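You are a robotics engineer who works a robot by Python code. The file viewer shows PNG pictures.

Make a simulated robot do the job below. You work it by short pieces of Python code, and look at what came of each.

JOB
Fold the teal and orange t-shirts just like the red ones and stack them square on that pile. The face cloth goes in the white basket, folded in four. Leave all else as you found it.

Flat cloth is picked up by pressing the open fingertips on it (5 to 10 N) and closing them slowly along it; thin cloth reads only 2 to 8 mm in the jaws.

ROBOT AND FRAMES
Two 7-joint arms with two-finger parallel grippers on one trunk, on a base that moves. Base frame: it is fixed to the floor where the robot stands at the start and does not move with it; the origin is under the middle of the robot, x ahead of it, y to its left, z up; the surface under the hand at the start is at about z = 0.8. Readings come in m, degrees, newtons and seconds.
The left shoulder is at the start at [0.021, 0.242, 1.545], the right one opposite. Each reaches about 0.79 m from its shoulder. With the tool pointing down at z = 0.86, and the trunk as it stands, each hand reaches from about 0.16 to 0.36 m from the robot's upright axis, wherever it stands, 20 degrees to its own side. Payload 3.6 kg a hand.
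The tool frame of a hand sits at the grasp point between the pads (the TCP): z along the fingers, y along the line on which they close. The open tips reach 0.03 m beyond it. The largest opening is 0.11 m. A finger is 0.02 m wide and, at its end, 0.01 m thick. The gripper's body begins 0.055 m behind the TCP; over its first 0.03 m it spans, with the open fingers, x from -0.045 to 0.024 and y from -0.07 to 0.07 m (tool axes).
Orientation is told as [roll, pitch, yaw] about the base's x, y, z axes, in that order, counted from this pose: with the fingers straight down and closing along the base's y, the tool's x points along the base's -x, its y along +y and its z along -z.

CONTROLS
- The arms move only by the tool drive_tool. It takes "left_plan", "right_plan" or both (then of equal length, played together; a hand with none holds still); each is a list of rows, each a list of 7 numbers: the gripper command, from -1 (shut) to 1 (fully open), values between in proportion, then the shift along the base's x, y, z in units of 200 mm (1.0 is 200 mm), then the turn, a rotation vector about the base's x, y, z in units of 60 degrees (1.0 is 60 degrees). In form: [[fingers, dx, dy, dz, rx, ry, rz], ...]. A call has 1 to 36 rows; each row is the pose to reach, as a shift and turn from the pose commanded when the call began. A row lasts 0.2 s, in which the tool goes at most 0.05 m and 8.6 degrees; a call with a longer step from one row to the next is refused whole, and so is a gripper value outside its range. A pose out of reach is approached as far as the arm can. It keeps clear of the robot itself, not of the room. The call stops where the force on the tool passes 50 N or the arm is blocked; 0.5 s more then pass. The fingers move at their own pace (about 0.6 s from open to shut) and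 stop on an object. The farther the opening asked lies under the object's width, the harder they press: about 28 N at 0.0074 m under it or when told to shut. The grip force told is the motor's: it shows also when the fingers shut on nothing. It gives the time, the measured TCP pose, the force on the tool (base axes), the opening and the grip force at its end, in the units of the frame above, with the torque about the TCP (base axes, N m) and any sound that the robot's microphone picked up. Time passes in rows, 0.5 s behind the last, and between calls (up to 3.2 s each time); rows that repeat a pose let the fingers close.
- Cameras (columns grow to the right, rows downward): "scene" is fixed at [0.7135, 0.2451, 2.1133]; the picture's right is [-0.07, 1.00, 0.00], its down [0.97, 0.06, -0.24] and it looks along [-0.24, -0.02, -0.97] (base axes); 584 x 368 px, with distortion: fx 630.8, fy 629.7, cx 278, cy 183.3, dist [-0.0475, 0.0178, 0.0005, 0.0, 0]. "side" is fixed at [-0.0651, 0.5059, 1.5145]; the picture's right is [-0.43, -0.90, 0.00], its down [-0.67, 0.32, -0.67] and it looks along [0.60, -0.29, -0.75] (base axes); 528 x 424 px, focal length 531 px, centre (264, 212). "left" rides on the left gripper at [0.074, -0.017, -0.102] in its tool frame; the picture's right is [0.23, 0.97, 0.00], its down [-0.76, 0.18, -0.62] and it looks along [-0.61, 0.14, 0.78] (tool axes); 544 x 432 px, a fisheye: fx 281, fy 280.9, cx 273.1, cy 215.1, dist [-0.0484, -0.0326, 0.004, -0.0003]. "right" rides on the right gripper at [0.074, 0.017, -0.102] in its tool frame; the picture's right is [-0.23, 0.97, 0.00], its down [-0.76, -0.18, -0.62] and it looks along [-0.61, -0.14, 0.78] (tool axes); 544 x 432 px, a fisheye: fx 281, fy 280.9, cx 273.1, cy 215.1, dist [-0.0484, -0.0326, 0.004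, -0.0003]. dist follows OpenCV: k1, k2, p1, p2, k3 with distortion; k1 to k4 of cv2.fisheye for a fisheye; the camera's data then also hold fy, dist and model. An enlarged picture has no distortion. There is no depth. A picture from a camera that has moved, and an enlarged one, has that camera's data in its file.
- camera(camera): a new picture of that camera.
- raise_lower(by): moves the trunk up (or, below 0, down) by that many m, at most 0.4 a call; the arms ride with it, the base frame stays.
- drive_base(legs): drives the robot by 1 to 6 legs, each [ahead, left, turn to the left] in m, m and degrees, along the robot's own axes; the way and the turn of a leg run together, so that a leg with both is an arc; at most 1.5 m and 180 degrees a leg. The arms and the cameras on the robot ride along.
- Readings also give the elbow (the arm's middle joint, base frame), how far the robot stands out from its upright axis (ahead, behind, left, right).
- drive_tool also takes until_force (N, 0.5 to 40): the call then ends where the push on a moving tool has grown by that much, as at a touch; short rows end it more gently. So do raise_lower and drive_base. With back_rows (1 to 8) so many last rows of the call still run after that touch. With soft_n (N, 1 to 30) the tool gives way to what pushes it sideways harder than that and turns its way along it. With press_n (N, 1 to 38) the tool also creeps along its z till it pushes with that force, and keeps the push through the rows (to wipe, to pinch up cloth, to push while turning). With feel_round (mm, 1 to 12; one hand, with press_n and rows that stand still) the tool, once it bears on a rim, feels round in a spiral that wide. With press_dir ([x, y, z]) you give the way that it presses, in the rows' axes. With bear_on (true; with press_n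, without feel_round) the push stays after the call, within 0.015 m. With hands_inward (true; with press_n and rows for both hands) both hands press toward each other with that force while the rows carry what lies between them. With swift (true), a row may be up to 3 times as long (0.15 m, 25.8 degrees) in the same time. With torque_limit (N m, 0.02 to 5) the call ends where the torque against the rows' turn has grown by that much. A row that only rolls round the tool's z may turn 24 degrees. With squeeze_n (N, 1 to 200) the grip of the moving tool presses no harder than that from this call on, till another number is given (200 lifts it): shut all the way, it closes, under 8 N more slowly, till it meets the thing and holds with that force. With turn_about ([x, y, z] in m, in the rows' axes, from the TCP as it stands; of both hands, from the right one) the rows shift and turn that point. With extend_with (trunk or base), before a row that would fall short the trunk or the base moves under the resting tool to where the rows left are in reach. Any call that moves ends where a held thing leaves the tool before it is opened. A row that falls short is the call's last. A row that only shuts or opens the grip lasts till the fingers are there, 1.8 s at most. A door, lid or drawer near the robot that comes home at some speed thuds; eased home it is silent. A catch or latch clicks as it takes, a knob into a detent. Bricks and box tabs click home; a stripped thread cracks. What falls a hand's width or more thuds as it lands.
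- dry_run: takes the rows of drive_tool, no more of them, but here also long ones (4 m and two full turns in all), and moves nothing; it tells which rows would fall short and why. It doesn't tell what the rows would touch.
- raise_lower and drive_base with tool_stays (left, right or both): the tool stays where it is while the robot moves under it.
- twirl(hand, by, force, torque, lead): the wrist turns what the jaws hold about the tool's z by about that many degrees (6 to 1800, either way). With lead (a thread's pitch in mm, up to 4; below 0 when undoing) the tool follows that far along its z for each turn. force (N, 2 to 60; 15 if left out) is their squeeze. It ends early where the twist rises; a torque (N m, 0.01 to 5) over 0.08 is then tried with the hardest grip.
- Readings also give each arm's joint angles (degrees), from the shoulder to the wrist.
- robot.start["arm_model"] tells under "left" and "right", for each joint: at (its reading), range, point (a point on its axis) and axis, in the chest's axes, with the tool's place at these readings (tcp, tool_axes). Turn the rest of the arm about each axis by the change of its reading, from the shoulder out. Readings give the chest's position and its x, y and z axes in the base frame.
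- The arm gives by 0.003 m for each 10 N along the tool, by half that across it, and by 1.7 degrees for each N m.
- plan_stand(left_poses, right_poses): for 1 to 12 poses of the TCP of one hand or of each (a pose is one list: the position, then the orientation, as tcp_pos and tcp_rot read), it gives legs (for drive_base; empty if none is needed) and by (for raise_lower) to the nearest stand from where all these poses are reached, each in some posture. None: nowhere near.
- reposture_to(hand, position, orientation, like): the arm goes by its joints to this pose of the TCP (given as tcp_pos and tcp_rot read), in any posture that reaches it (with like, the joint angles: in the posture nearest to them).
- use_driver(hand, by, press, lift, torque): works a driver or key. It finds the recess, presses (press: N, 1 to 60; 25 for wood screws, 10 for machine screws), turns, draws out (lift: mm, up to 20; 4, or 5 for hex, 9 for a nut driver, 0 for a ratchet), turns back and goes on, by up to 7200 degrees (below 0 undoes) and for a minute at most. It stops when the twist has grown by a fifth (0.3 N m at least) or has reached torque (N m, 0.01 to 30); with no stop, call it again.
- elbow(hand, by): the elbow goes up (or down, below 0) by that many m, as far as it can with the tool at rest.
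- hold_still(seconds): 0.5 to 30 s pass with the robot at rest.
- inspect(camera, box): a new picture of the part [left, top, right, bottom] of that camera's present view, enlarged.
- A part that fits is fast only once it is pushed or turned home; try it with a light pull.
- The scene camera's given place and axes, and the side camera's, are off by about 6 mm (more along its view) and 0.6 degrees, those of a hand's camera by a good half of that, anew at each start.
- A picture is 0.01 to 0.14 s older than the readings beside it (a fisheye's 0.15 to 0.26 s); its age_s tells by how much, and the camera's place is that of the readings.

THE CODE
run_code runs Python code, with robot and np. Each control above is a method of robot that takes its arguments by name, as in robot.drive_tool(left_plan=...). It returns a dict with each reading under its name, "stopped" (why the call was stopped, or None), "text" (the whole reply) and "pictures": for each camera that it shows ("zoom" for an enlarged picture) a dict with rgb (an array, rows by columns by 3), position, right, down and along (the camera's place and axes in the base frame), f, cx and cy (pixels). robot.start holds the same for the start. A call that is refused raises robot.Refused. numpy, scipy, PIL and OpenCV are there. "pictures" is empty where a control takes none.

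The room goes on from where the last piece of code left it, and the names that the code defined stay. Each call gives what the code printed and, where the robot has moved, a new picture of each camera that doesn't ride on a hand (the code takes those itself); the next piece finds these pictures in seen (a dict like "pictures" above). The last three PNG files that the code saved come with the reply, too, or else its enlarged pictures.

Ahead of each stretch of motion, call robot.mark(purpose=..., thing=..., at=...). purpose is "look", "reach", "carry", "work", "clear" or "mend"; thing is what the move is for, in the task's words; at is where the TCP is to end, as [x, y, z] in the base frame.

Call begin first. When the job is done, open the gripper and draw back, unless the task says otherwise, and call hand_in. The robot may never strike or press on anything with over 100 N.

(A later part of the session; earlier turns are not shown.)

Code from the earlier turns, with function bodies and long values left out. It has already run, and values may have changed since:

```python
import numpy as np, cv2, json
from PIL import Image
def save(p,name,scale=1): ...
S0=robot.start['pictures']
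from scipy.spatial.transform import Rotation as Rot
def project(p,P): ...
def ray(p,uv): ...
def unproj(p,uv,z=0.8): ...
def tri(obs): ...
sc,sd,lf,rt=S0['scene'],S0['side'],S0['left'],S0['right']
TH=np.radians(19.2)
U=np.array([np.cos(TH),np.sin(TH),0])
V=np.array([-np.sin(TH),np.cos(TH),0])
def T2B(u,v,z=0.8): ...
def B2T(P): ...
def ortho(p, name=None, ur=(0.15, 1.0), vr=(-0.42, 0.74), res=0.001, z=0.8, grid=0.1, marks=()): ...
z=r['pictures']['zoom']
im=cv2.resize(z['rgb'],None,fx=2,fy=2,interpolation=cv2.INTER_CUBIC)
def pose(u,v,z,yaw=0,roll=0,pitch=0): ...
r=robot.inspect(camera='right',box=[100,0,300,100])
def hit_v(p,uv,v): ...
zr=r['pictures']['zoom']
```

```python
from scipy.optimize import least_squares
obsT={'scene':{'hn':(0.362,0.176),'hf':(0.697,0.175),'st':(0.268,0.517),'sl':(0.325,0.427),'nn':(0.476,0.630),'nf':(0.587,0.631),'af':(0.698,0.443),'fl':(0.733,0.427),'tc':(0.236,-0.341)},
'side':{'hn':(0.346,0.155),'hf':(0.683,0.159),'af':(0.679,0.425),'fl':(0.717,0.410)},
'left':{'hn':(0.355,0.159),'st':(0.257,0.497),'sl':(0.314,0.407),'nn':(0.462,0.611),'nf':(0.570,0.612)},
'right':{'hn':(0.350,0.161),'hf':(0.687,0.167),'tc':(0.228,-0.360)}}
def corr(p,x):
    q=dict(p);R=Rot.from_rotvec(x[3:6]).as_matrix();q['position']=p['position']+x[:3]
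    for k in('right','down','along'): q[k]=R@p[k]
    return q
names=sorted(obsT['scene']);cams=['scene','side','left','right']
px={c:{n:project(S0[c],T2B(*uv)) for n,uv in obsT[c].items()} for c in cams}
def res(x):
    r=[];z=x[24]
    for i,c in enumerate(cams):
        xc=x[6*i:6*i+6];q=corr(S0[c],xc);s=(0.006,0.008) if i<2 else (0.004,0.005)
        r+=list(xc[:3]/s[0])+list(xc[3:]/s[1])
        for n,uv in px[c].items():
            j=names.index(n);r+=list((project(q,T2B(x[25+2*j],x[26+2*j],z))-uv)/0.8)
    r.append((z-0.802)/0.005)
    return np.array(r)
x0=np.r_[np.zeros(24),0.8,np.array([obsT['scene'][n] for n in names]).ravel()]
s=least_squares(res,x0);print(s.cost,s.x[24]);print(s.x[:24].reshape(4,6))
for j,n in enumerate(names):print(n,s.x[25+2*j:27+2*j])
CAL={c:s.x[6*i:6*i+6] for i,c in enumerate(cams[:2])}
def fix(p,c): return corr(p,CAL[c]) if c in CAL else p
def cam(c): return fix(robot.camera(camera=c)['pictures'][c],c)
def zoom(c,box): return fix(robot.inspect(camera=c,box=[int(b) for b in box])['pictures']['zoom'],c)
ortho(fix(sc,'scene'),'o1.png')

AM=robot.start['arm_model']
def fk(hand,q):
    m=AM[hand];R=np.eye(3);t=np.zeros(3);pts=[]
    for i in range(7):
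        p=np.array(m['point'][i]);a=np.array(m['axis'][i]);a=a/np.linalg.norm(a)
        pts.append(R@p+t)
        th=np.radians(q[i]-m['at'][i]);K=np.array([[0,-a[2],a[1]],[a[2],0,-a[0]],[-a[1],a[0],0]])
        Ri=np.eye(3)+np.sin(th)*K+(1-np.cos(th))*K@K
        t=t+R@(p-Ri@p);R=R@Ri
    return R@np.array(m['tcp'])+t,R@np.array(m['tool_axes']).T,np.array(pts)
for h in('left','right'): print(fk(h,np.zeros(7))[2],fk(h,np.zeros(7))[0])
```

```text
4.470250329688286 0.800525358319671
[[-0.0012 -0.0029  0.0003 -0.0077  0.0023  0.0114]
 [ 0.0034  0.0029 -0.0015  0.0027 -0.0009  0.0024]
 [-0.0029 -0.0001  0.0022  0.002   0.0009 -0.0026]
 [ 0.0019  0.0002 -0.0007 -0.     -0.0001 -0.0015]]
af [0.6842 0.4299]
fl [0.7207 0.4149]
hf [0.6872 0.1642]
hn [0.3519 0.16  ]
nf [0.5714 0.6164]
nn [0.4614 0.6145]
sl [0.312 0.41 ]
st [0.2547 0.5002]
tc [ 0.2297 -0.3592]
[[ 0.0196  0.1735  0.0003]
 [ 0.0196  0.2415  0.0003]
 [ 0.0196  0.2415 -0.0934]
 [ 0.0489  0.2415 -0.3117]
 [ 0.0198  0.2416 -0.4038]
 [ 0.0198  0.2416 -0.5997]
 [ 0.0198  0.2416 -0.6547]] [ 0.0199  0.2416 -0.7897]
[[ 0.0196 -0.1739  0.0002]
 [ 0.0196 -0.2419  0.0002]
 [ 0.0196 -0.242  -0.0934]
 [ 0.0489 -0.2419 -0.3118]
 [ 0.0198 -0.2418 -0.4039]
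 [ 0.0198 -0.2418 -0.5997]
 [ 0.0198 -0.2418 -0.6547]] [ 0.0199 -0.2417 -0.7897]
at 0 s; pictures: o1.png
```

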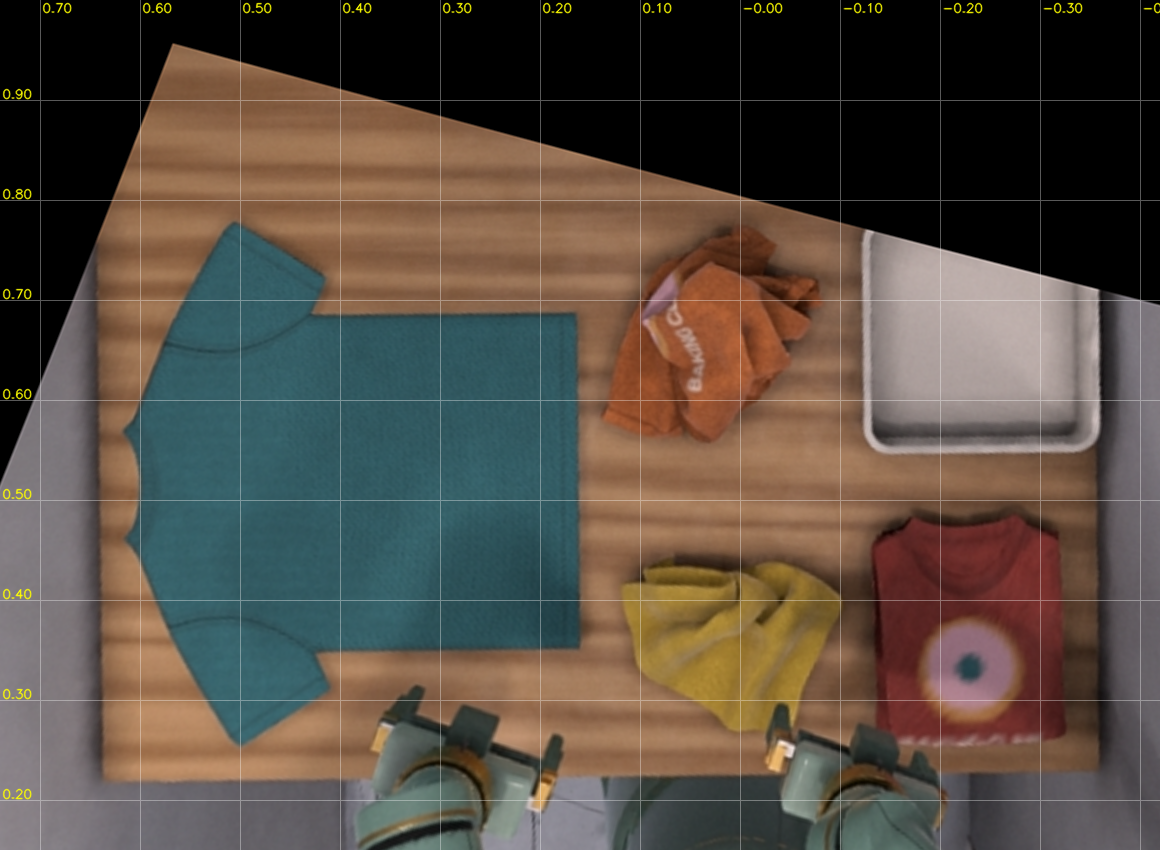

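```python
TH=np.radians(19.7)
U=np.array([np.cos(TH),np.sin(TH),0]);V=np.array([-np.sin(TH),np.cos(TH),0])
RT=np.stack([U,V,[0,0,1]],1)   # table->base
R0=np.diag([-1.,1,-1])
def Rtool(yaw=0,tu=0,tv=0):
    # table-frame orientation: yaw, then lean so that fingers point toward +u (tu) / +v (tv), degrees
    return Rot.from_rotvec(np.radians([tv,-tu,0])).as_matrix()@Rot.from_euler('z',yaw,degrees=True).as_matrix()@R0
def jac(hand,q):
    m=AM[hand];R=np.eye(3);t=np.zeros(3);pts=[];ax=[]
    for i in range(7):
        p=np.array(m['point'][i]);a=np.array(m['axis'][i]);a=a/np.linalg.norm(a)
        pts.append(R@p+t);ax.append(R@a)
        th=np.radians(q[i]-m['at'][i]);K=np.array([[0,-a[2],a[1]],[a[2],0,-a[0]],[-a[1],a[0],0]])
        Ri=np.eye(3)+np.sin(th)*K+(1-np.cos(th))*K@K
        t=t+R@(p-Ri@p);R=R@Ri
    P=R@np.array(m['tcp'])+t;pts=np.array(pts);ax=np.array(ax)
    return P,R@np.array(m['tool_axes']).T,pts,np.r_[np.cross(ax,P-pts).T,ax.T]
LIM=np.array(AM['left']['range'])
def ik(hand,q,P,R,it=40):
    q=np.array(q,float)
    for _ in range(it):
        p,r,pts,J=jac(hand,q)
        e=np.r_[P-p,0.3*Rot.from_matrix(R@r.T).as_rotvec()]
        if np.linalg.norm(e)<2e-4:break
        J=J.copy();J[3:]*=0.3
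        for k in range(2):
            dq=np.degrees(J.T@np.linalg.solve(J@J.T+1e-4*np.eye(6),e))
            blk=((q>=LIM[:,1]-2.01)&(dq>0))|((q<=LIM[:,0]+2.01)&(dq<0))
            if not blk.any():break
            J[:,blk]=0
        dq*=min(1,10/max(abs(dq).max(),1e-9))
        q=np.clip(q+dq,LIM[:,0]+2,LIM[:,1]-2)
    return q,np.linalg.norm(e),pts
def chest(stand):
    u,v,h,z=stand;return np.array([u,v,z]),Rot.from_euler('z',h,degrees=True).as_matrix()
def ikT(hand,q,stand,P,R,it=40):
    c,Rc=chest(stand);q,e,pts=ik(hand,q,Rc.T@(np.array(P)-c),Rc.T@R,it);return q,e,pts@Rc.T+c
def simpath(hand,q,stand,wps,n=8,verbose=True):
    c,Rc=chest(stand);p,r,_=fk(hand,q);p=Rc@p+c;r=Rc@r
    for P,R in wps:
        P=np.array(P);rv=Rot.from_matrix(R@r.T).as_rotvec();emax=0;vm=[9,-9]
        for s in np.linspace(0,1,n+1)[1:]:
            q,e,pts=ikT(hand,q,stand,p+(P-p)*s,Rot.from_rotvec(rv*s).as_matrix()@r);emax=max(emax,e)
            vm=[min(vm[0],pts[3,1]),max(vm[1],pts[3,1])]
        p,r=P,R
        if verbose:print(hand,P,'err %.3f'%emax,'q',q.round(0),'elbow',pts[3].round(3),np.round(vm,3))
    return q
def allsol(hand,stand,P,R,N=60,seed=0):
    rng=np.random.default_rng(seed);out=[]
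    for i in range(N):
        q,e,pts=ikT(hand,rng.uniform(LIM[:,0],LIM[:,1])*0.8,stand,P,R,80)
        if e<1e-3: out.append((q,pts[3]))
    return out
qL=robot.start['left_joint angles'];qR=robot.start['right_joint angles']
for yl,yr in[(90,-90),(-90,90)]:
    st=(0.06,0.16,0,1.27)
    simpath('left',qL,st,[((0.285,0.49,0.83),Rtool(yl)),((0.16,0.48,0.87),Rtool(yl)),((0.29,0.48,0.97),Rtool(yl)),((0.43,0.48,0.84),Rtool(yl)),((0.6,0.48,0.83),Rtool(yl)),((0.33,0.48,0.84),Rtool(yl))])
    simpath('right',qR,st,[((0.37,0.18,0.83),Rtool(yr)),((0.24,0.18,0.85),Rtool(yr)),((0.36,0.18,0.84),Rtool(yr)),((0.53,0.18,0.83),Rtool(yr))])
```

```text
left [0.285 0.49  0.83 ] err 0.000 q [ -18.    3.   16.  124.   59. -135.  129.] elbow [0.008 0.427 0.966] [0.427 0.536]
left [0.16 0.48 0.87] err 0.013 q [ -44.    4.   20.  142.   61. -125.  125.] elbow [-0.118  0.431  1.029] [0.412 0.431]
left [0.29 0.48 0.97] err 0.020 q [ 63.  88. -90. 142.  92. -85. 170.] elbow [0.114 0.712 1.252] [0.456 0.712]
left [0.43 0.48 0.84] err 0.014 q [ 46.  57. -77. 100.  86. -83. 158.] elbow [0.222 0.648 1.14 ] [0.648 0.703]
left [0.6  0.48 0.83] err 0.000 q [ 58.  26. -72.  41.  93. -84. 128.] elbow [0.332 0.516 1.124] [0.516 0.639]
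left [0.33 0.48 0.84] err 0.000 q [ 37.  69. -80. 119.  75. -78. 169.] elbow [0.169 0.681 1.161] [0.558 0.681]
right [0.37 0.18 0.83] err 0.000 q [  49.    9.  -90.   90. -162.  102.  -38.] elbow [ 0.317 -0.101  1.066] [-0.101 -0.068]
right [0.24 0.18 0.85] err 0.000 q [  56.    7. -109.  112. -162.  102.   -8.] elbow [ 0.333 -0.09   1.086] [-0.106 -0.09 ]
right [0.36 0.18 0.84] err 0.000 q [  59.    8. -101.   94. -150.   93.  -26.] elbow [ 0.346 -0.099  1.105] [-0.101 -0.094]
right [0.53 0.18 0.83] err 0.000 q [  62.   -6.  -94.   44. -134.   83.  -60.] elbow [ 0.351 -0.021  1.126] [-0.096 -0.021]
left [0.285 0.49  0.83 ] err 0.000 q [ -18.   53.  -18.  124.   70. -100.  -22.] elbow [0.047 0.645 1.075] [0.56  0.645]
left [0.16 0.48 0.87] err 0.013 q [-54.  61.  -3. 142.  56. -87. -18.] elbow [-0.028  0.673  1.156] [0.651 0.675]
left [0.29 0.48 0.97] err 0.020 q [  -9.   66.   -9.  142.  102. -121.    1.] elbow [0.087 0.684 1.136] [0.675 0.684]
left [0.43 0.48 0.84] err 0.000 q [  12.   37.  -22.  100.   78. -118.  -27.] elbow [0.158 0.579 1.024] [0.579 0.674]
left [0.6  0.48 0.83] err 0.000 q [ 47.  18. -29.  41.  63. -99. -56.] elbow [0.317 0.484 1.084] [0.484 0.569]
left [0.33 0.48 0.84] err 0.000 q [  -9.   44.  -16.  119.   76. -114.  -22.] elbow [0.073 0.612 1.039] [0.508 0.612]
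right [0.37 0.18 0.83] err 0.057 q [  92.  -14. -145.   93. -104.   39. -170.] elbow [0.369 0.039 1.276] [-0.074  0.039]
right [0.24 0.18 0.85] err 0.028 q [  93.  -21. -141.  112. -125.   48. -141.] elbow [0.365 0.047 1.264] [0.021 0.047]
right [0.36 0.18 0.84] err 0.006 q [  98.  -21. -145.   94.  -91.   31. -170.] elbow [0.377 0.018 1.27 ] [0.016 0.042]
right [0.53 0.18 0.83] err 0.203 q [  98.  -15. -140.   79.  -92.   23. -170.] elbow [0.367 0.038 1.306] [0.012 0.045]
at 0 s; pictures: none, as the robot has not moved
```

```python
def colrad(p,uvs):
    for uv in uvs:
        d=ray(p,[uv])[0];o=p['position'];t=-(o[:2]@d[:2])/(d[:2]@d[:2]);X=o+t*d
        print(uv,'r %.3f z %.3f'%(np.hypot(*X[:2]),X[2]))
zl=zoom('left',[60,0,260,80]);zr=zoom('right',[100,0,300,100])
colrad(zl,[(70,0),(108,33),(200,137),(320,228),(352,258)])
colrad(zr,[(166,0),(210,73),(263,160),(268,195)])
z1=zoom('scene',[290,30,584,310]);z2=zoom('scene',[70,120,220,270])
ortho(z1,'o1.png',ur=(0.2,0.82),vr=(0.12,0.68),res=0.0006,grid=0.05)
ortho(z2,'o2.png',ur=(0.2,0.55),vr=(-0.4,-0.05),res=0.0005,grid=0.05,z=0.84)
ortho(zoom('side',[360,120,528,260]),'o3.png',ur=(0.2,0.55),vr=(-0.4,-0.05),res=0.0005,grid=0.05,z=0.84)
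```

```text
(70, 0) r 0.103 z 0.814
(108, 33) r 0.106 z 0.798
(200, 137) r 0.129 z 0.758
(320, 228) r 0.148 z 0.632
(352, 258) r 0.163 z 0.582
(166, 0) r 0.127 z 0.715
(210, 73) r 0.138 z 0.673
(263, 160) r 0.158 z 0.607
(268, 195) r 0.176 z 0.622
at 0 s; pictures: o1.png, o2.png, o3.png
```

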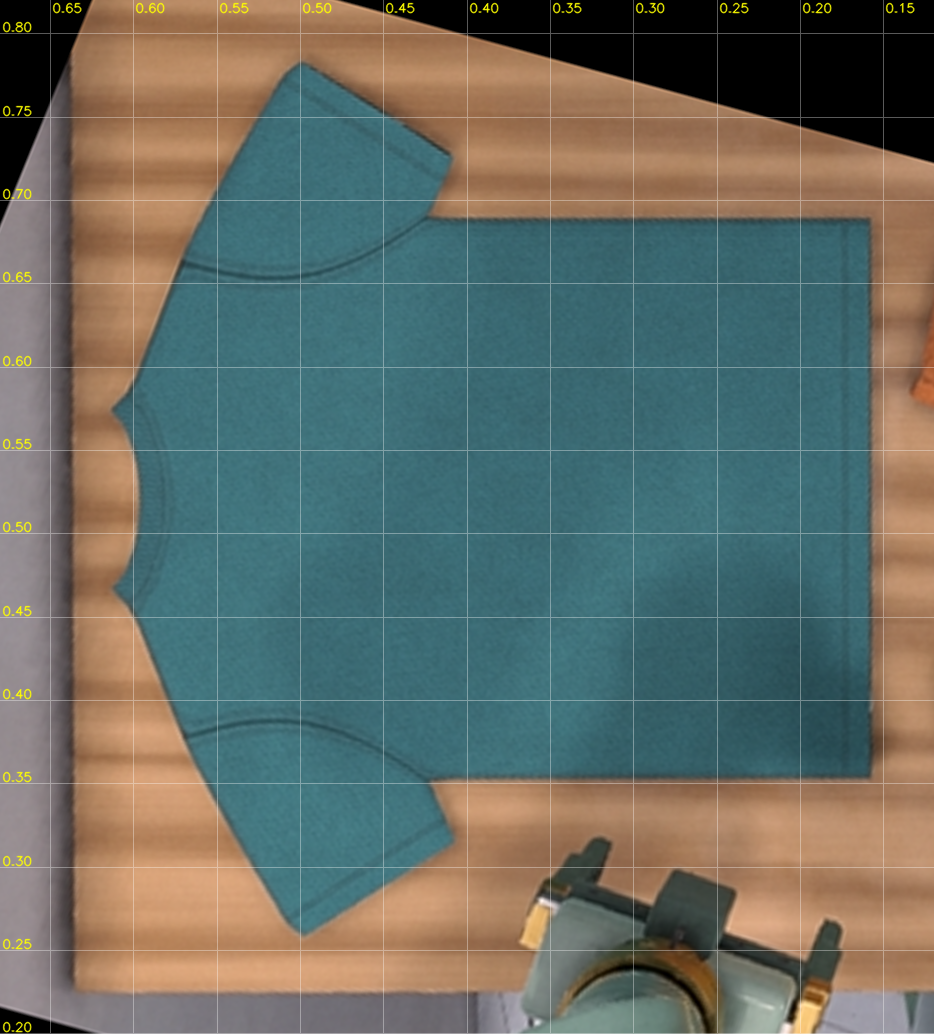

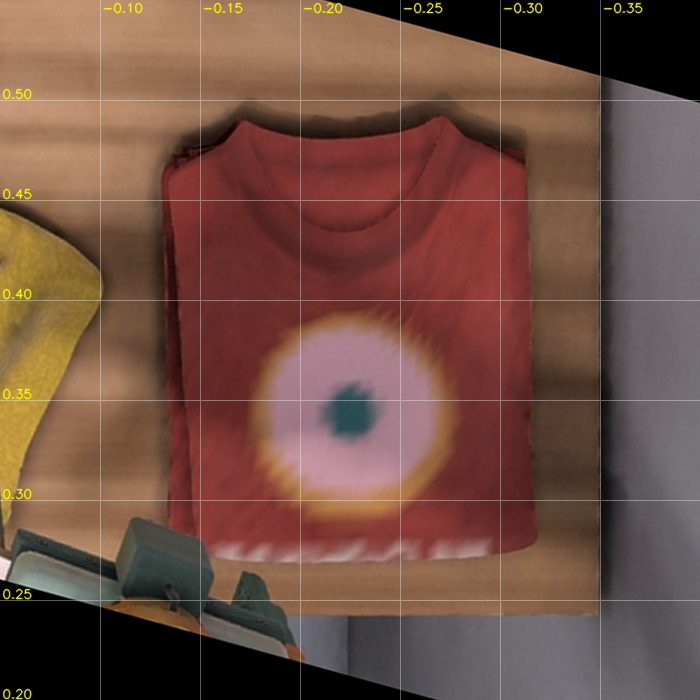

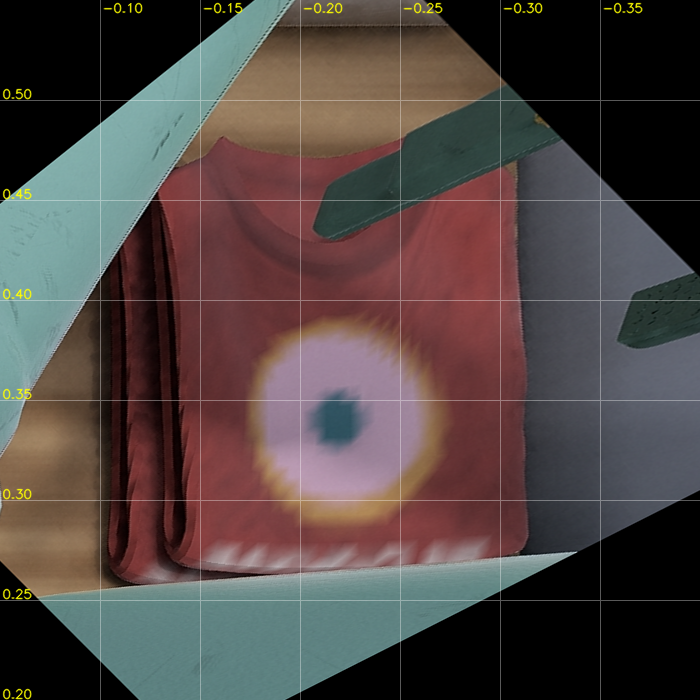

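```python
from scipy.interpolate import PchipInterpolator
from scipy.spatial.transform import Slerp
ST=dict(robot.start)
def upd(r):
    for k,v in r.items():
        if k not in('pictures',): ST[k]=v
    return r
def cur(h):
    P=B2T(np.array(ST[h+'_tcp_pos']));R=RT.T@Rot.from_euler('xyz',ST[h+'_tcp_rot'],degrees=True).as_matrix()@R0
    return P,R
def stand_now():
    c=B2T(np.array(ST['chest position']));return (c[0],c[1],ST['robot x, y, heading'][2]-np.degrees(TH),c[2])
def rep(r=None):
    if r is not None: print('stopped:',r.get('stopped'),'t',r.get('clock'))
    for h in('left','right'):
        P,R=cur(h);print(h,'T',P,'z-ax',R[:,2].round(2),'yaw %.0f'%np.degrees(np.arctan2(-R[0,1],R[1,1])),'gap',ST[h+'_finger_gap'],'F',(np.array(ST[h+'_contact_force'])@RT).round(1),'elb',B2T(np.array(ST[h+'_elbow'])).round(3),'q',np.round(ST[h+'_joint angles']))
    print('stand',np.round(stand_now(),3))
GRIP={'left':1.0,'right':1.0}
def g_of(gap): return float(np.clip(gap/0.055-1,-1,1))
def build(plans,speed=0.18,rspeed=38,minrows=1,ease=True):
    # plans: hand -> list of (P,R or None,grip or None) in table frame; same count for both hands
    K=len(next(iter(plans.values())));W={}
    for h,w in plans.items():
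        P,R=cur(h);g=GRIP[h];L=[(P,R,g)]
        for a in w:
            a=list(a)+[None]*(3-len(a))
            P=P if a[0] is None else np.array(a[0],float);R=R if a[1] is None else a[1];g=g if a[2] is None else a[2];L.append((P,R,g))
        W[h]=L
    sp=np.broadcast_to(speed,K);dt=[]
    for k in range(K):
        d=0.02
        for L in W.values():
            d=max(d,np.linalg.norm(L[k+1][0]-L[k][0])/sp[k],np.degrees(Rot.from_matrix(L[k+1][1]@L[k][1].T).magnitude())/rspeed,abs(L[k+1][2]-L[k][2])*0.3)
        dt.append(d)
    t=np.r_[0,np.cumsum(dt)];n=max(minrows,int(np.ceil(t[-1]/0.2)))
    while True:
        w=np.ones(n)
        if ease and n>=5: w[0]=w[-1]=0.5
        s=np.cumsum(w)/w.sum()*t[-1];s[-1]=t[-1];s=np.minimum(s,t[-1]);out={};ok=True
        for h,L in W.items():
            Ps=PchipInterpolator(t,np.array([a[0] for a in L]))(s)
            Rs=Slerp(t,Rot.from_matrix(np.array([a[1] for a in L])))(s).as_matrix()
            gs=np.interp(s,t,[a[2] for a in L])
            PP=np.r_[[L[0][0]],Ps];RR=Rot.from_matrix(np.r_[[L[0][1]],Rs])
            if np.linalg.norm(np.diff(PP,axis=0),axis=1).max()>0.048 or np.degrees((RR[1:]*RR[:-1].inv()).magnitude()).max()>8.3: ok=False
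            out[h]=(Ps,Rs,gs)
        if ok: return out
        n+=1
def torows(h,Ps,Rs,gs):
    P0,Rr=cur(h);rows=[];prev=np.zeros(3)
    for P,R,g in zip(Ps,Rs,gs):
        rv=Rot.from_matrix(R@Rr.T).as_rotvec();a=np.linalg.norm(rv)
        if a>1e-6:
            alt=rv*(a-2*np.pi)/a
            if np.linalg.norm(alt-prev)<np.linalg.norm(rv-prev): rv=alt
        prev=rv
        rows.append([float(np.clip(g,-1,1))]+list(RT@(P-P0)/0.2)+list(np.degrees(RT@rv)/60))
    return [[float(x) for x in r] for r in rows]
def go(left=None,right=None,speed=0.18,rspeed=38,minrows=1,dry=False,ease=True,quiet=False,**kw):
    plans={h:w for h,w in(('left',left),('right',right)) if w is not None}
    out=build(plans,speed,rspeed,minrows,ease);n=len(next(iter(out.values()))[0])
    if dry:
        idx=np.unique(np.round(np.linspace(0,n-1,min(n,36))).astype(int))
        r=robot.dry_run(**{h+'_plan':torows(h,*[x[idx] for x in o]) for h,o in out.items()});print(n,'rows;',r['text']);return r
    for ch in np.array_split(np.arange(n),int(np.ceil(n/36))):
        r=upd(robot.drive_tool(**{h+'_plan':torows(h,*[x[ch] for x in o]) for h,o in out.items()},**kw))
        for h,o in out.items(): GRIP[h]=float(o[2][ch[-1]])
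        if r['stopped']: break
    if not quiet: print(n,'rows');rep(r)
    return r
def mark(purpose,thing,P): robot.mark(purpose=purpose,thing=thing,at=[float(x) for x in T2B(*P)])
rep()
st=(0.055,0.13,0,1.385)
for yl in(90,-90):
    q=simpath('left',qL,st,[((0.285,0.49,0.83),Rtool(yl)),((0.14,0.48,0.86),Rtool(yl)),((0.28,0.48,0.97),Rtool(yl)),((0.41,0.48,0.84),Rtool(yl))])
    simpath('left',q,(0.055,0.13,0,1.22),[((0.60,0.48,0.83),Rtool(yl)),((0.46,0.48,0.97),Rtool(yl)),((0.33,0.48,0.84),Rtool(yl))])
q=simpath('right',qR,st,[((0.37,0.18,0.83),Rtool(-90)),((0.24,0.18,0.85),Rtool(-90)),((0.33,0.18,0.84),Rtool(-90))])
q=simpath('right',q,(0.055,0.13,0,1.22),[((0.52,0.18,0.83),Rtool(-90)),((0.42,0.18,0.84),Rtool(-90))])
```

```text
left T [0.3579 0.2081 1.0495] z-ax [ 0.01 -0.   -1.  ] yaw -20 gap 0.11 F [0. 0. 0.] elb [0.115 0.368 1.269] q [ -13.   28.   -9.  109.   59. -108.   51.]
right T [ 0.335  -0.0885  1.0388] z-ax [-0.  0. -1.] yaw -20 gap 0.11 F [0. 0. 0.] elb [ 0.177 -0.298  1.352] q [  53.    2. -101.   69. -145.   80. -125.]
stand [  0.001  -0.    -19.7     1.545]
left [0.285 0.49  0.83 ] err 0.000 q [ -17.    8.   14.   98.   42. -100.  108.] elbow [0.011 0.421 1.082] [0.421 0.505]
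left [0.14 0.48 0.86] err 0.000 q [-44.   4.  18. 118.  43. -91. 103.] elbow [-0.123  0.404  1.144] [0.404 0.419]
left [0.28 0.48 0.97] err 0.000 q [ -16.    3.   21.  126.   68. -146.  133.] elbow [0.014 0.399 1.079] [0.399 0.408]
left [0.41 0.48 0.84] err 0.000 q [   5.   12.    4.   79.   44. -102.  115.] elbow [0.128 0.441 1.084] [0.408 0.441]
left [0.6  0.48 0.83] err 0.000 q [  46.   11.    2.   48.   45. -115.  120.] elbow [0.315 0.432 1.028] [0.432 0.439]
left [0.46 0.48 0.97] err 0.016 q [  48.  -21.   47.  104.   19. -162.  105.] elbow [0.309 0.28  1.033] [0.28  0.427]
left [0.33 0.48 0.84] err 0.018 q [   9.  -20.   39.  123.   44. -157.  109.] elbow [0.144 0.284 0.928] [0.277 0.284]
left [0.285 0.49  0.83 ] err 0.000 q [-12.  47. -27.  98.  58. -77. -41.] elbow [0.052 0.589 1.161] [0.529 0.589]
left [0.14 0.48 0.86] err 0.000 q [-43.  56. -21. 118.  41. -65. -29.] elbow [-0.029  0.626  1.234] [0.595 0.626]
left [0.28 0.48 0.97] err 0.000 q [-17.  64. -19. 126.  75. -94. -21.] elbow [0.057 0.648 1.238] [0.631 0.648]
left [0.41 0.48 0.84] err 0.000 q [ 10.  36. -30.  79.  64. -88. -47.] elbow [0.147 0.543 1.133] [0.543 0.636]
left [0.6  0.48 0.83] err 0.000 q [  49.   24.  -31.   48.   72. -108.  -51.] elbow [0.312 0.484 1.049] [0.484 0.54 ]
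left [0.46 0.48 0.97] err 0.000 q [  37.   53.  -30.  107.  120. -141.   -1.] elbow [0.216 0.61  1.075] [0.501 0.61 ]
left [0.33 0.48 0.84] err 0.000 q [  -9.   51.   -9.  123.   88. -119.  -19.] elbow [0.071 0.609 1.016] [0.609 0.618]
right [0.37 0.18 0.83] err 0.000 q [  38.   -4.  -89.   58. -162.   82.  -42.] elbow [ 0.267 -0.061  1.143] [-0.089 -0.061]
right [0.24 0.18 0.85] err 0.000 q [  44.   -0. -112.   85. -162.   85.  -11.] elbow [ 0.282 -0.083  1.152] [-0.087 -0.069]
right [0.33 0.18 0.84] err 0.000 q [  46.   -2. -106.   70. -152.   78.  -25.] elbow [ 0.294 -0.073  1.165] [-0.084 -0.073]
right [0.52 0.18 0.83] err 0.000 q [  68.   -7.  -96.   50. -131.   88.  -56.] elbow [ 0.358 -0.044  1.105] [-0.075 -0.044]
right [0.42 0.18 0.84] err 0.000 q [  68.    2.  -99.   82. -139.   93.  -34.] elbow [ 0.363 -0.095  1.099] [-0.095 -0.055]
at 0 s; pictures: none, as the robot has not moved
```

```python
def leg_to(u,v,h):
    x,y,hd=ST['robot x, y, heading'];d=T2B(u,v)[:2]-np.array([x,y]);th=h+np.degrees(TH)-hd
    a=np.radians(hd+th/2);c,s=np.cos(a),np.sin(a);k=np.sinc(np.radians(th)/2/np.pi)
    return [float((c*d[0]+s*d[1])/k),float((-s*d[0]+c*d[1])/k),float(th)]
mark('reach','teal t-shirt',(0.285,0.49,0.83))
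l=leg_to(0.05,0.13,0);print(l)
r=upd(robot.drive_base(legs=[l]));rep(r);print(r['stands out'])
if not r['stopped']:
    r=upd(robot.raise_lower(by=-0.15));rep(r)
```

```text
[0.02768760129376532, 0.13507851625082615, 19.7]
stopped: None t 1.9
left T [0.3172 0.4462 1.0491] z-ax [ 0.01  0.   -1.  ] yaw -0 gap 0.11 F [ 0.3  0.2 -0.1] elb [0.036 0.514 1.269] q [ -13.   28.   -9.  109.   59. -108.   51.]
right T [0.3955 0.1593 1.0389] z-ax [-0.  0. -1.] yaw -0 gap 0.11 F [ 0.2  0.3 -0.2] elb [ 0.317 -0.093  1.352] q [  53.    2. -101.   69. -145.   80. -125.]
stand [0.052 0.131 0.    1.545]
[0.41, 0.32, 0.46, 0.3]
stopped: None t 4.3
left T [0.3173 0.4451 0.9003] z-ax [ 0.01  0.   -1.  ] yaw -0 gap 0.11 F [ 0.1  0.3 -0.2] elb [0.061 0.569 1.152] q [ -9.  41. -21. 110.  63. -99.  59.]
right T [0.3952 0.1578 0.8893] z-ax [-0.  0. -1.] yaw -0 gap 0.11 F [ 0.3 -0.1  0.2] elb [ 0.356 -0.072  1.252] q [  67.   -3. -122.   71. -124.   64. -111.]
stand [ 0.06   0.128 -0.1    1.394]
at 4 s; pictures: scene, side
```

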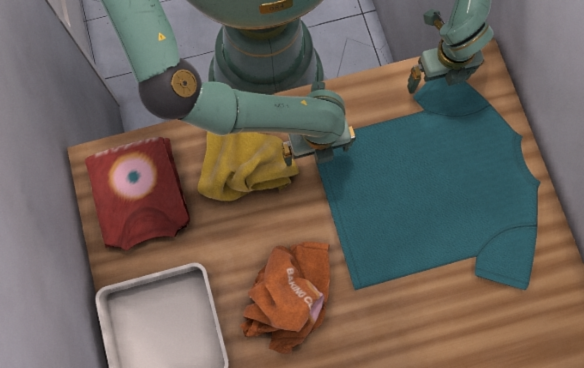

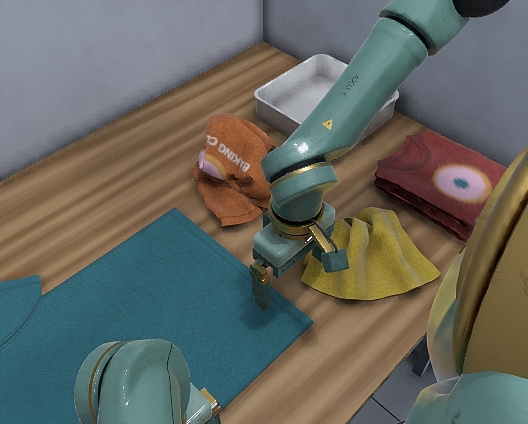

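```python
print(ST['text'])
MID=LIM.mean(1);HALF=(LIM[:,1]-LIM[:,0])/2
def sweep(hand,q,stand,P,R,n=25,step=6):
    q,e,pts=ikT(hand,q,stand,P,R,100);out=[(q,pts[3],e)]
    for sg in(1,-1):
        qq=q.copy();prev=None
        for i in range(n):
            J=jac(hand,qq)[3];nv=np.linalg.svd(J)[2][-1]
            if prev is None: nv=nv*np.sign(nv[2])*sg
            elif nv@prev<0: nv=-nv
            prev=nv;q2,e,pts=ikT(hand,qq+step*nv,stand,P,R)
            if e>1e-3 or np.linalg.norm(q2-qq)<1: break
            qq=q2
            out.append((qq,pts[3],e)) if sg>0 else out.insert(0,(qq,pts[3],e))
    return out
def show_sweep(hand,q,stand,P,R,every=3,**k):
    for qq,el,e in sweep(hand,q,stand,P,R,**k)[::every]:
        x=(qq-MID)/HALF;print(qq.round(0),el.round(3),'c2 %.2f c4 %.2f'%((x**2).sum(),(x**4).sum()),'e %.3f'%e)
st=stand_now()
for h in('left','right'):
    print(h,'now');show_sweep(h,ST[h+'_joint angles'],st,*cur(h),n=14,every=2)
print('left +90');q=simpath('left',ST['left_joint angles'],st,[((0.285,0.49,0.83),Rtool(90))]);show_sweep('left',q,st,(0.285,0.49,0.83),Rtool(90))
print('left +90 near');show_sweep('left',q,st,(0.15,0.48,0.86),Rtool(90))
```

```text
clock: 4.3
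left_tcp_pos: [0.1487, 0.526, 0.9003]
left_tcp_rot: [0.1, -0.5, 19.6]
left_contact_force: [0.0, 0.3, -0.2]
left_wrist_torque: [-0.05, 0.02, 0.0]
left_finger_gap: 0.11
left_gripper_force: 0.0
left_joint angles: [-9.4, 41.4, -21.1, 110.2, 62.9, -98.8, 59.3]
left_elbow: [-0.134, 0.5561, 1.1522]
right_tcp_pos: [0.3189, 0.2818, 0.8893]
right_tcp_rot: [0.1, 0.1, 19.6]
right_contact_force: [0.3, 0.0, 0.2]
right_wrist_torque: [0.0, 0.03, 0.0]
right_finger_gap: 0.11
right_gripper_force: 0.1
right_joint angles: [67.1, -3.2, -122.2, 71.2, -124.3, 64.3, -110.6]
right_elbow: [0.359, 0.052, 1.2519]
trunk travel left (down, up): [-0.508, 0.255]
robot x, y, heading: [0.0022, 0.1347, 19.6]
stands out: [0.4, 0.32, 0.52, 0.3]
chest position: [0.0129, 0.1409, 1.3942]
chest axes: [[0.9415, 0.336, -0.0255], [-0.3361, 0.9418, -0.0002], [0.0239, 0.0087, 0.9997]]
left now
[ 30.  63. -81. 110.  65. -70.  77.] [0.169 0.634 1.252] c2 1.15 c4 0.26 e 0.000
[ 23.  62. -72. 110.  65. -73.  75.] [0.156 0.633 1.242] c2 1.12 c4 0.24 e 0.000
[ 16.  61. -63. 110.  65. -77.  73.] [0.142 0.629 1.23 ] c2 1.10 c4 0.22 e 0.000
[ 10.  59. -54. 110.  65. -80.  71.] [0.127 0.624 1.218] c2 1.11 c4 0.22 e 0.000
[  3.  56. -45. 110.  65. -84.  69.] [0.112 0.616 1.204] c2 1.12 c4 0.23 e 0.000
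[ -2.  52. -37. 110.  65. -89.  66.] [0.095 0.605 1.188] c2 1.15 c4 0.25 e 0.000
[ -7.  47. -29. 110.  64. -93.  63.] [0.078 0.589 1.171] c2 1.20 c4 0.28 e 0.000
[-11.  42. -21. 110.  63. -98.  59.] [0.062 0.569 1.153] c2 1.26 c4 0.32 e 0.000
[ -13.   35.  -14.  110.   61. -103.   55.] [0.047 0.543 1.135] c2 1.33 c4 0.37 e 0.000
[ -15.   28.   -8.  110.   59. -108.   51.] [0.036 0.513 1.119] c2 1.41 c4 0.42 e 0.000
[ -16.   21.   -2.  110.   56. -112.   45.] [0.029 0.479 1.105] c2 1.49 c4 0.48 e 0.000
[ -16.   13.    4.  110.   52. -116.   40.] [0.026 0.444 1.095] c2 1.58 c4 0.55 e 0.000
[ -15.    6.    9.  110.   48. -118.   33.] [0.028 0.408 1.088] c2 1.67 c4 0.64 e 0.000
[ -13.   -0.   14.  110.   43. -119.   26.] [0.035 0.375 1.084] c2 1.75 c4 0.74 e 0.000
[ -12.   -7.   20.  110.   38. -119.   19.] [0.045 0.343 1.084] c2 1.83 c4 0.86 e 0.000
right now
[  77.  -15. -145.   71.  -96.   43. -102.] [ 0.364 -0.019  1.307] c2 2.60 c4 1.86 e 0.000
[  75.  -12. -140.   71. -102.   48. -103.] [ 0.365 -0.031  1.297] c2 2.54 c4 1.70 e 0.000
[  72.   -9. -135.   71. -110.   53. -105.] [ 0.364 -0.046  1.283] c2 2.49 c4 1.54 e 0.000
[  69.   -6. -129.   71. -117.   59. -107.] [ 0.36  -0.059  1.268] c2 2.45 c4 1.42 e 0.000
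[  66.   -3. -122.   71. -124.   64. -111.] [ 0.355 -0.071  1.252] c2 2.44 c4 1.35 e 0.000
[  62.   -1. -116.   71. -131.   69. -114.] [ 0.347 -0.081  1.236] c2 2.44 c4 1.33 e 0.000
[  58.    0. -110.   71. -138.   74. -118.] [ 0.338 -0.089  1.221] c2 2.47 c4 1.35 e 0.000
[  54.    2. -104.   71. -144.   79. -122.] [ 0.328 -0.094  1.205] c2 2.52 c4 1.41 e 0.000
[  50.    2.  -97.   71. -151.   84. -127.] [ 0.316 -0.098  1.19 ] c2 2.58 c4 1.52 e 0.000
[  46.    3.  -91.   71. -158.   88. -131.] [ 0.303 -0.099  1.176] c2 2.67 c4 1.67 e 0.000
[  43.    3.  -87.   71. -162.   91. -134.] [ 0.294 -0.099  1.167] c2 2.74 c4 1.78 e 0.000
left +90
left [0.285 0.49  0.83 ] err 0.000 q [-20.  23.  -0.  96.  49. -91. 120.] elbow [0.011 0.493 1.114] [0.493 0.562]
[  41.   61. -106.   96.   56.  -46.  164.] [0.189 0.628 1.255] c2 1.75 c4 1.13 e 0.000
[ 31.  62. -93.  96.  57. -50. 160.] [0.168 0.63  1.244] c2 1.62 c4 0.94 e 0.000
[ 21.  61. -79.  96.  58. -55. 156.] [0.147 0.63  1.233] c2 1.52 c4 0.80 e 0.000
[ 11.  60. -65.  96.  58. -59. 152.] [0.125 0.626 1.22 ] c2 1.46 c4 0.70 e 0.000
[  1.  57. -52.  96.  58. -64. 147.] [0.102 0.618 1.204] c2 1.43 c4 0.64 e 0.000
[ -7.  52. -39.  96.  58. -70. 142.] [0.078 0.604 1.186] c2 1.43 c4 0.60 e 0.000
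[-13.  45. -26.  96.  56. -76. 137.] [0.052 0.582 1.165] c2 1.45 c4 0.57 e 0.000
[-18.  36. -14.  96.  54. -83. 130.] [0.03  0.55  1.143] c2 1.49 c4 0.55 e 0.000
[-19.  27.  -4.  96.  51. -89. 123.] [0.014 0.508 1.121] c2 1.55 c4 0.53 e 0.000
[-19.  16.   6.  96.  46. -94. 114.] [0.009 0.461 1.103] c2 1.61 c4 0.54 e 0.000
[-17.   6.  16.  96.  41. -98. 105.] [0.015 0.413 1.091] c2 1.68 c4 0.58 e 0.000
[ -14.   -3.   25.   96.   34. -100.   95.] [0.031 0.367 1.085] c2 1.75 c4 0.68 e 0.000
[  -9.  -11.   35.   96.   27. -100.   85.] [0.054 0.328 1.085] c2 1.81 c4 0.82 e 0.000
[ -3. -17.  44.  96.  20. -98.  75.] [0.082 0.296 1.09 ] c2 1.86 c4 1.00 e 0.000
left +90 near
[-16.  69. -57. 116.  35. -56. 170.] [0.059 0.653 1.263] c2 2.00 c4 1.24 e 0.000
[-26.  67. -45. 116.  37. -58. 165.] [0.037 0.648 1.257] c2 1.99 c4 1.19 e 0.000
[-35.  62. -33. 116.  39. -61. 157.] [0.008 0.637 1.247] c2 1.99 c4 1.15 e 0.000
[-41.  55. -21. 116.  41. -65. 149.] [-0.025  0.618  1.235] c2 1.99 c4 1.12 e 0.000
[-46.  45. -11. 116.  43. -70. 140.] [-0.06   0.588  1.218] c2 2.01 c4 1.08 e 0.000
[-47.  35.  -3. 116.  44. -76. 130.] [-0.089  0.547  1.199] c2 2.03 c4 1.02 e 0.000
[-47.  23.   5. 116.  45. -82. 119.] [-0.109  0.497  1.179] c2 2.08 c4 0.97 e 0.000
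[-45.  12.  13. 116.  44. -87. 109.] [-0.115  0.442  1.16 ] c2 2.15 c4 0.96 e 0.000
[-42.   1.  21. 116.  42. -92.  99.] [-0.107  0.387  1.144] c2 2.24 c4 1.00 e 0.000
[-37.  -9.  29. 116.  39. -95.  88.] [-0.087  0.335  1.131] c2 2.33 c4 1.13 e 0.000
[-31. -18.  38. 116.  36. -97.  78.] [-0.057  0.291  1.124] c2 2.41 c4 1.33 e 0.000
at 4 s; pictures: none, as the robot has not moved
```

```python
mark('reach','teal t-shirt',(0.283,0.487,0.84))
r=upd(robot.elbow(hand='left',by=-0.055));rep(r);print(r['stands out'])
go(left=[((0.283,0.487,0.85),Rtool(90),g_of(0.04))],right=[((0.372,0.177,0.85),Rtool(-90),g_of(0.04))],dry=True)
```

```text
stopped: None t 5.4
left T [0.3172 0.4444 0.8999] z-ax [ 0.01 -0.   -1.  ] yaw -0 gap 0.11 F [ 0.5  0.  -0.2] elb [0.027 0.465 1.101] q [ -14.   18.    0.  110.   55. -114.   43.]
right T [0.3952 0.1573 0.8888] z-ax [-0.  0. -1.] yaw -0 gap 0.11 F [ 0.2 -0.1  0. ] elb [ 0.354 -0.072  1.252] q [  67.   -3. -122.   71. -124.   64. -111.]
stand [ 0.059  0.128 -0.1    1.395]
[0.4, 0.32, 0.4, 0.3]
12 rows; every row is in reach
at 5 s; pictures: scene, side
```

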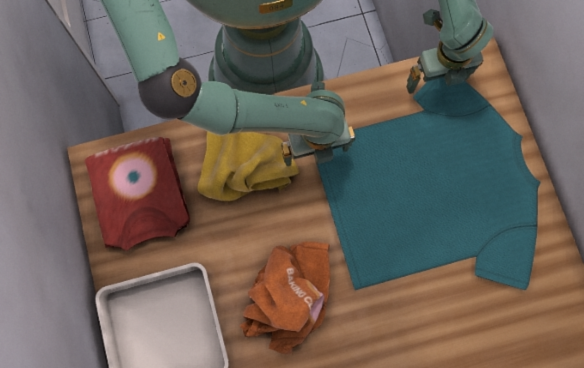

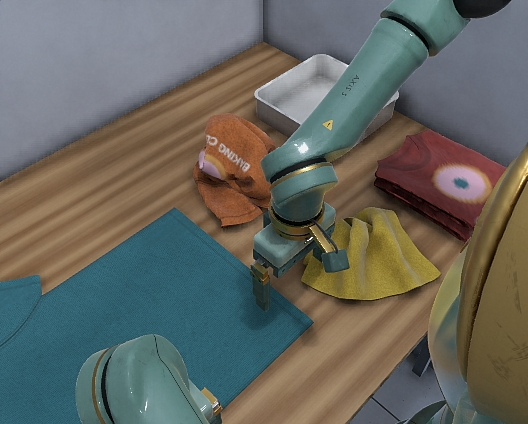

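```python
mark('reach','teal t-shirt',(0.283,0.487,0.85))
r=go(left=[((0.283,0.487,0.85),Rtool(90),g_of(0.04))],right=[((0.372,0.175,0.85),Rtool(-90),g_of(0.04))])
pl,pr=cam('left'),cam('right')
def hands(name='h.png',s=1.5):
    a,b=cam('left'),cam('right');save(np.concatenate([a['rgb'],b['rgb']],1),name,s);return a,b
hands()
a=ortho(pl,'o1.png',ur=(0.2,0.42),vr=(0.38,0.6),res=0.0004,grid=0.02)
b=ortho(pr,'o2.png',ur=(0.27,0.49),vr=(0.08,0.30),res=0.0004,grid=0.02)
```

```text
12 rows
stopped: None t 8.1
left T [0.283  0.4878 0.8496] z-ax [-0. -0. -1.] yaw 90 gap 0.04 F [-0.   0.2 -0.2] elb [0.026 0.361 1.086] q [ -13.   -4.   26.  101.   36. -105.   97.]
right T [0.3723 0.1758 0.85  ] z-ax [ 0.   -0.01 -1.  ] yaw -90 gap 0.04 F [ 0.3 -0.   0. ] elb [ 0.313 -0.062  1.193] q [  53.   -4. -110.   62. -141.   72.  -28.]
stand [ 0.06   0.128 -0.1    1.395]
at 8 s; pictures: scene, side, h.png, o1.png, o2.png
```

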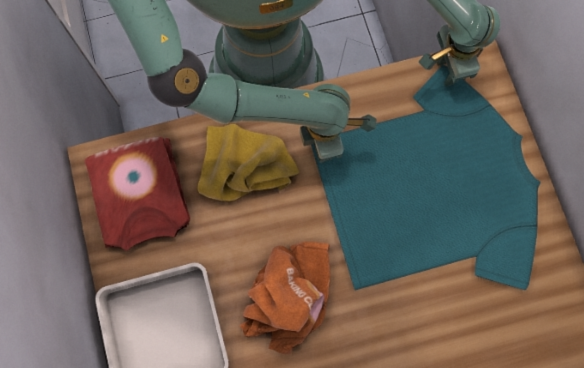

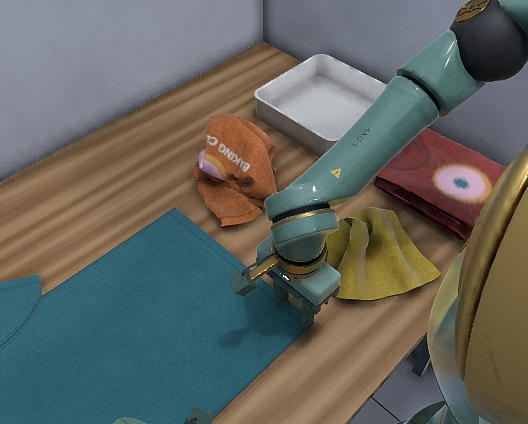

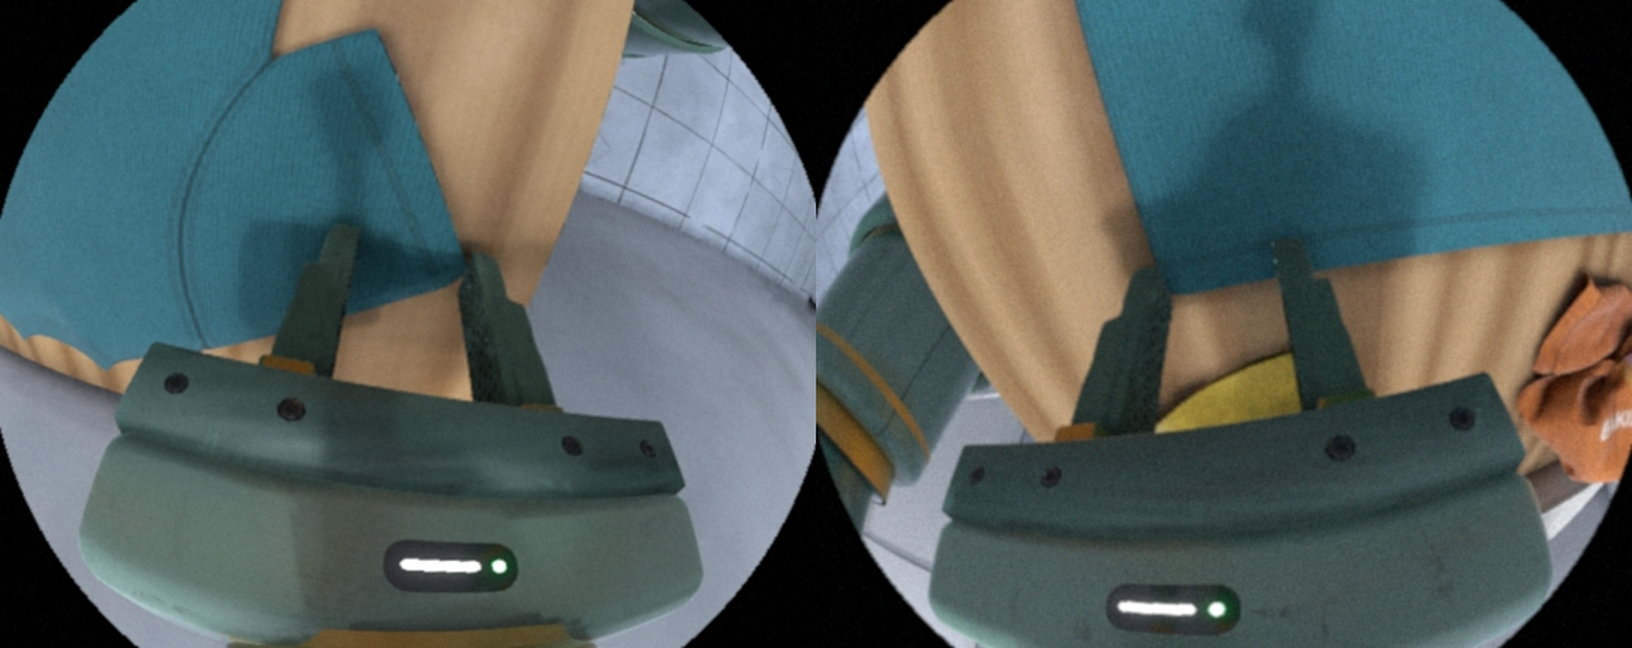

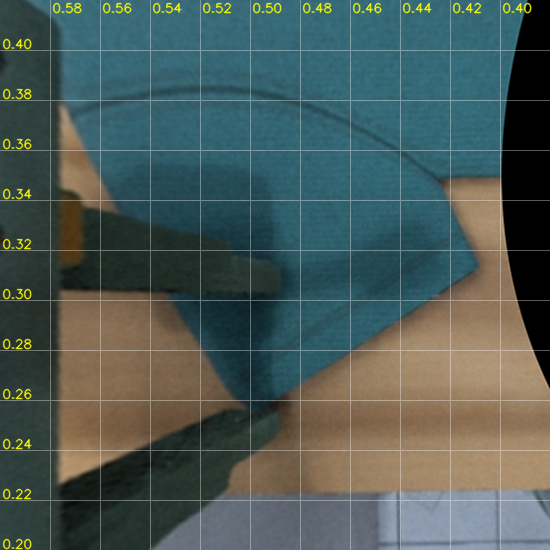

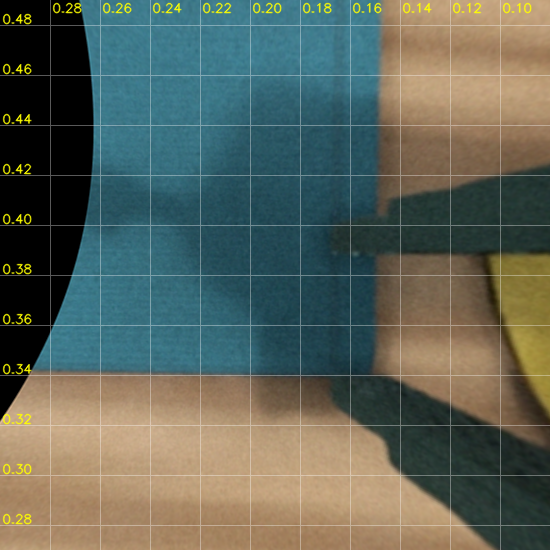

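```python
def pinch(hs,force=7,wait=5,close=7,shift=None,quiet=False,gend=-1):
    kw={}
    for h in hs:
        g0=GRIP[h];sh=np.zeros(3) if shift is None or h not in shift else RT@np.array(shift[h],float)/0.2
        rows=[[g0,0,0,0,0,0,0]]*wait
        for i in range(1,close+1): rows=rows+[[g0+(gend-g0)*i/close,*(sh*i/close),0,0,0]]
        rows=rows+[rows[-1]]
        kw[h+'_plan']=[[float(x) for x in r] for r in rows];GRIP[h]=gend
    r=upd(robot.drive_tool(press_n=force,**kw))
    if not quiet: rep(r);print({h:ST[h+'_gripper_force'] for h in hs})
    return r
mark('reach','teal t-shirt',(0.281,0.497,0.83))
go(left=[((0.281,0.497,0.837),)],right=[((0.370,0.171,0.837),)],speed=0.05,quiet=True)
r=pinch(['left','right']);print(r['text'][-400:])
hands()
```

```text
stopped: None t 17.8
left T [0.2816 0.4964 0.8342] z-ax [-0.  0. -1.] yaw 90 gap 0.0057 F [ 0.7 -1.1  6.1] elb [0.028 0.37  1.086] q [ -13.   -2.   26.   97.   35. -101.   95.]
right T [0.37   0.1708 0.8331] z-ax [ 0. -0. -1.] yaw -90 gap 0.0061 F [-0.4  0.   9.5] elb [ 0.306 -0.059  1.185] q [  50.   -5. -110.   59. -141.   69.  -28.]
stand [ 0.059  0.128 -0.1    1.395]
{'left': 4.6, 'right': 4.0}
0.0471, 1.185]
left joints allow a turn about the tool's z of: [320.0, -10.0]
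right joints allow a turn about the tool's z of: [210.0, -150.0]
trunk travel left (down, up): [-0.508, 0.255]
robot x, y, heading: [0.0022, 0.1347, 19.6]
stands out: [0.38, 0.32, 0.42, 0.3]
chest position: [0.0127, 0.1402, 1.3951]
chest axes: [[0.9415, 0.336, -0.025], [-0.3361, 0.9418, 0.0002], [0.0236, 0.0082, 0.9997]]
at 18 s; pictures: scene, side, h.png
```

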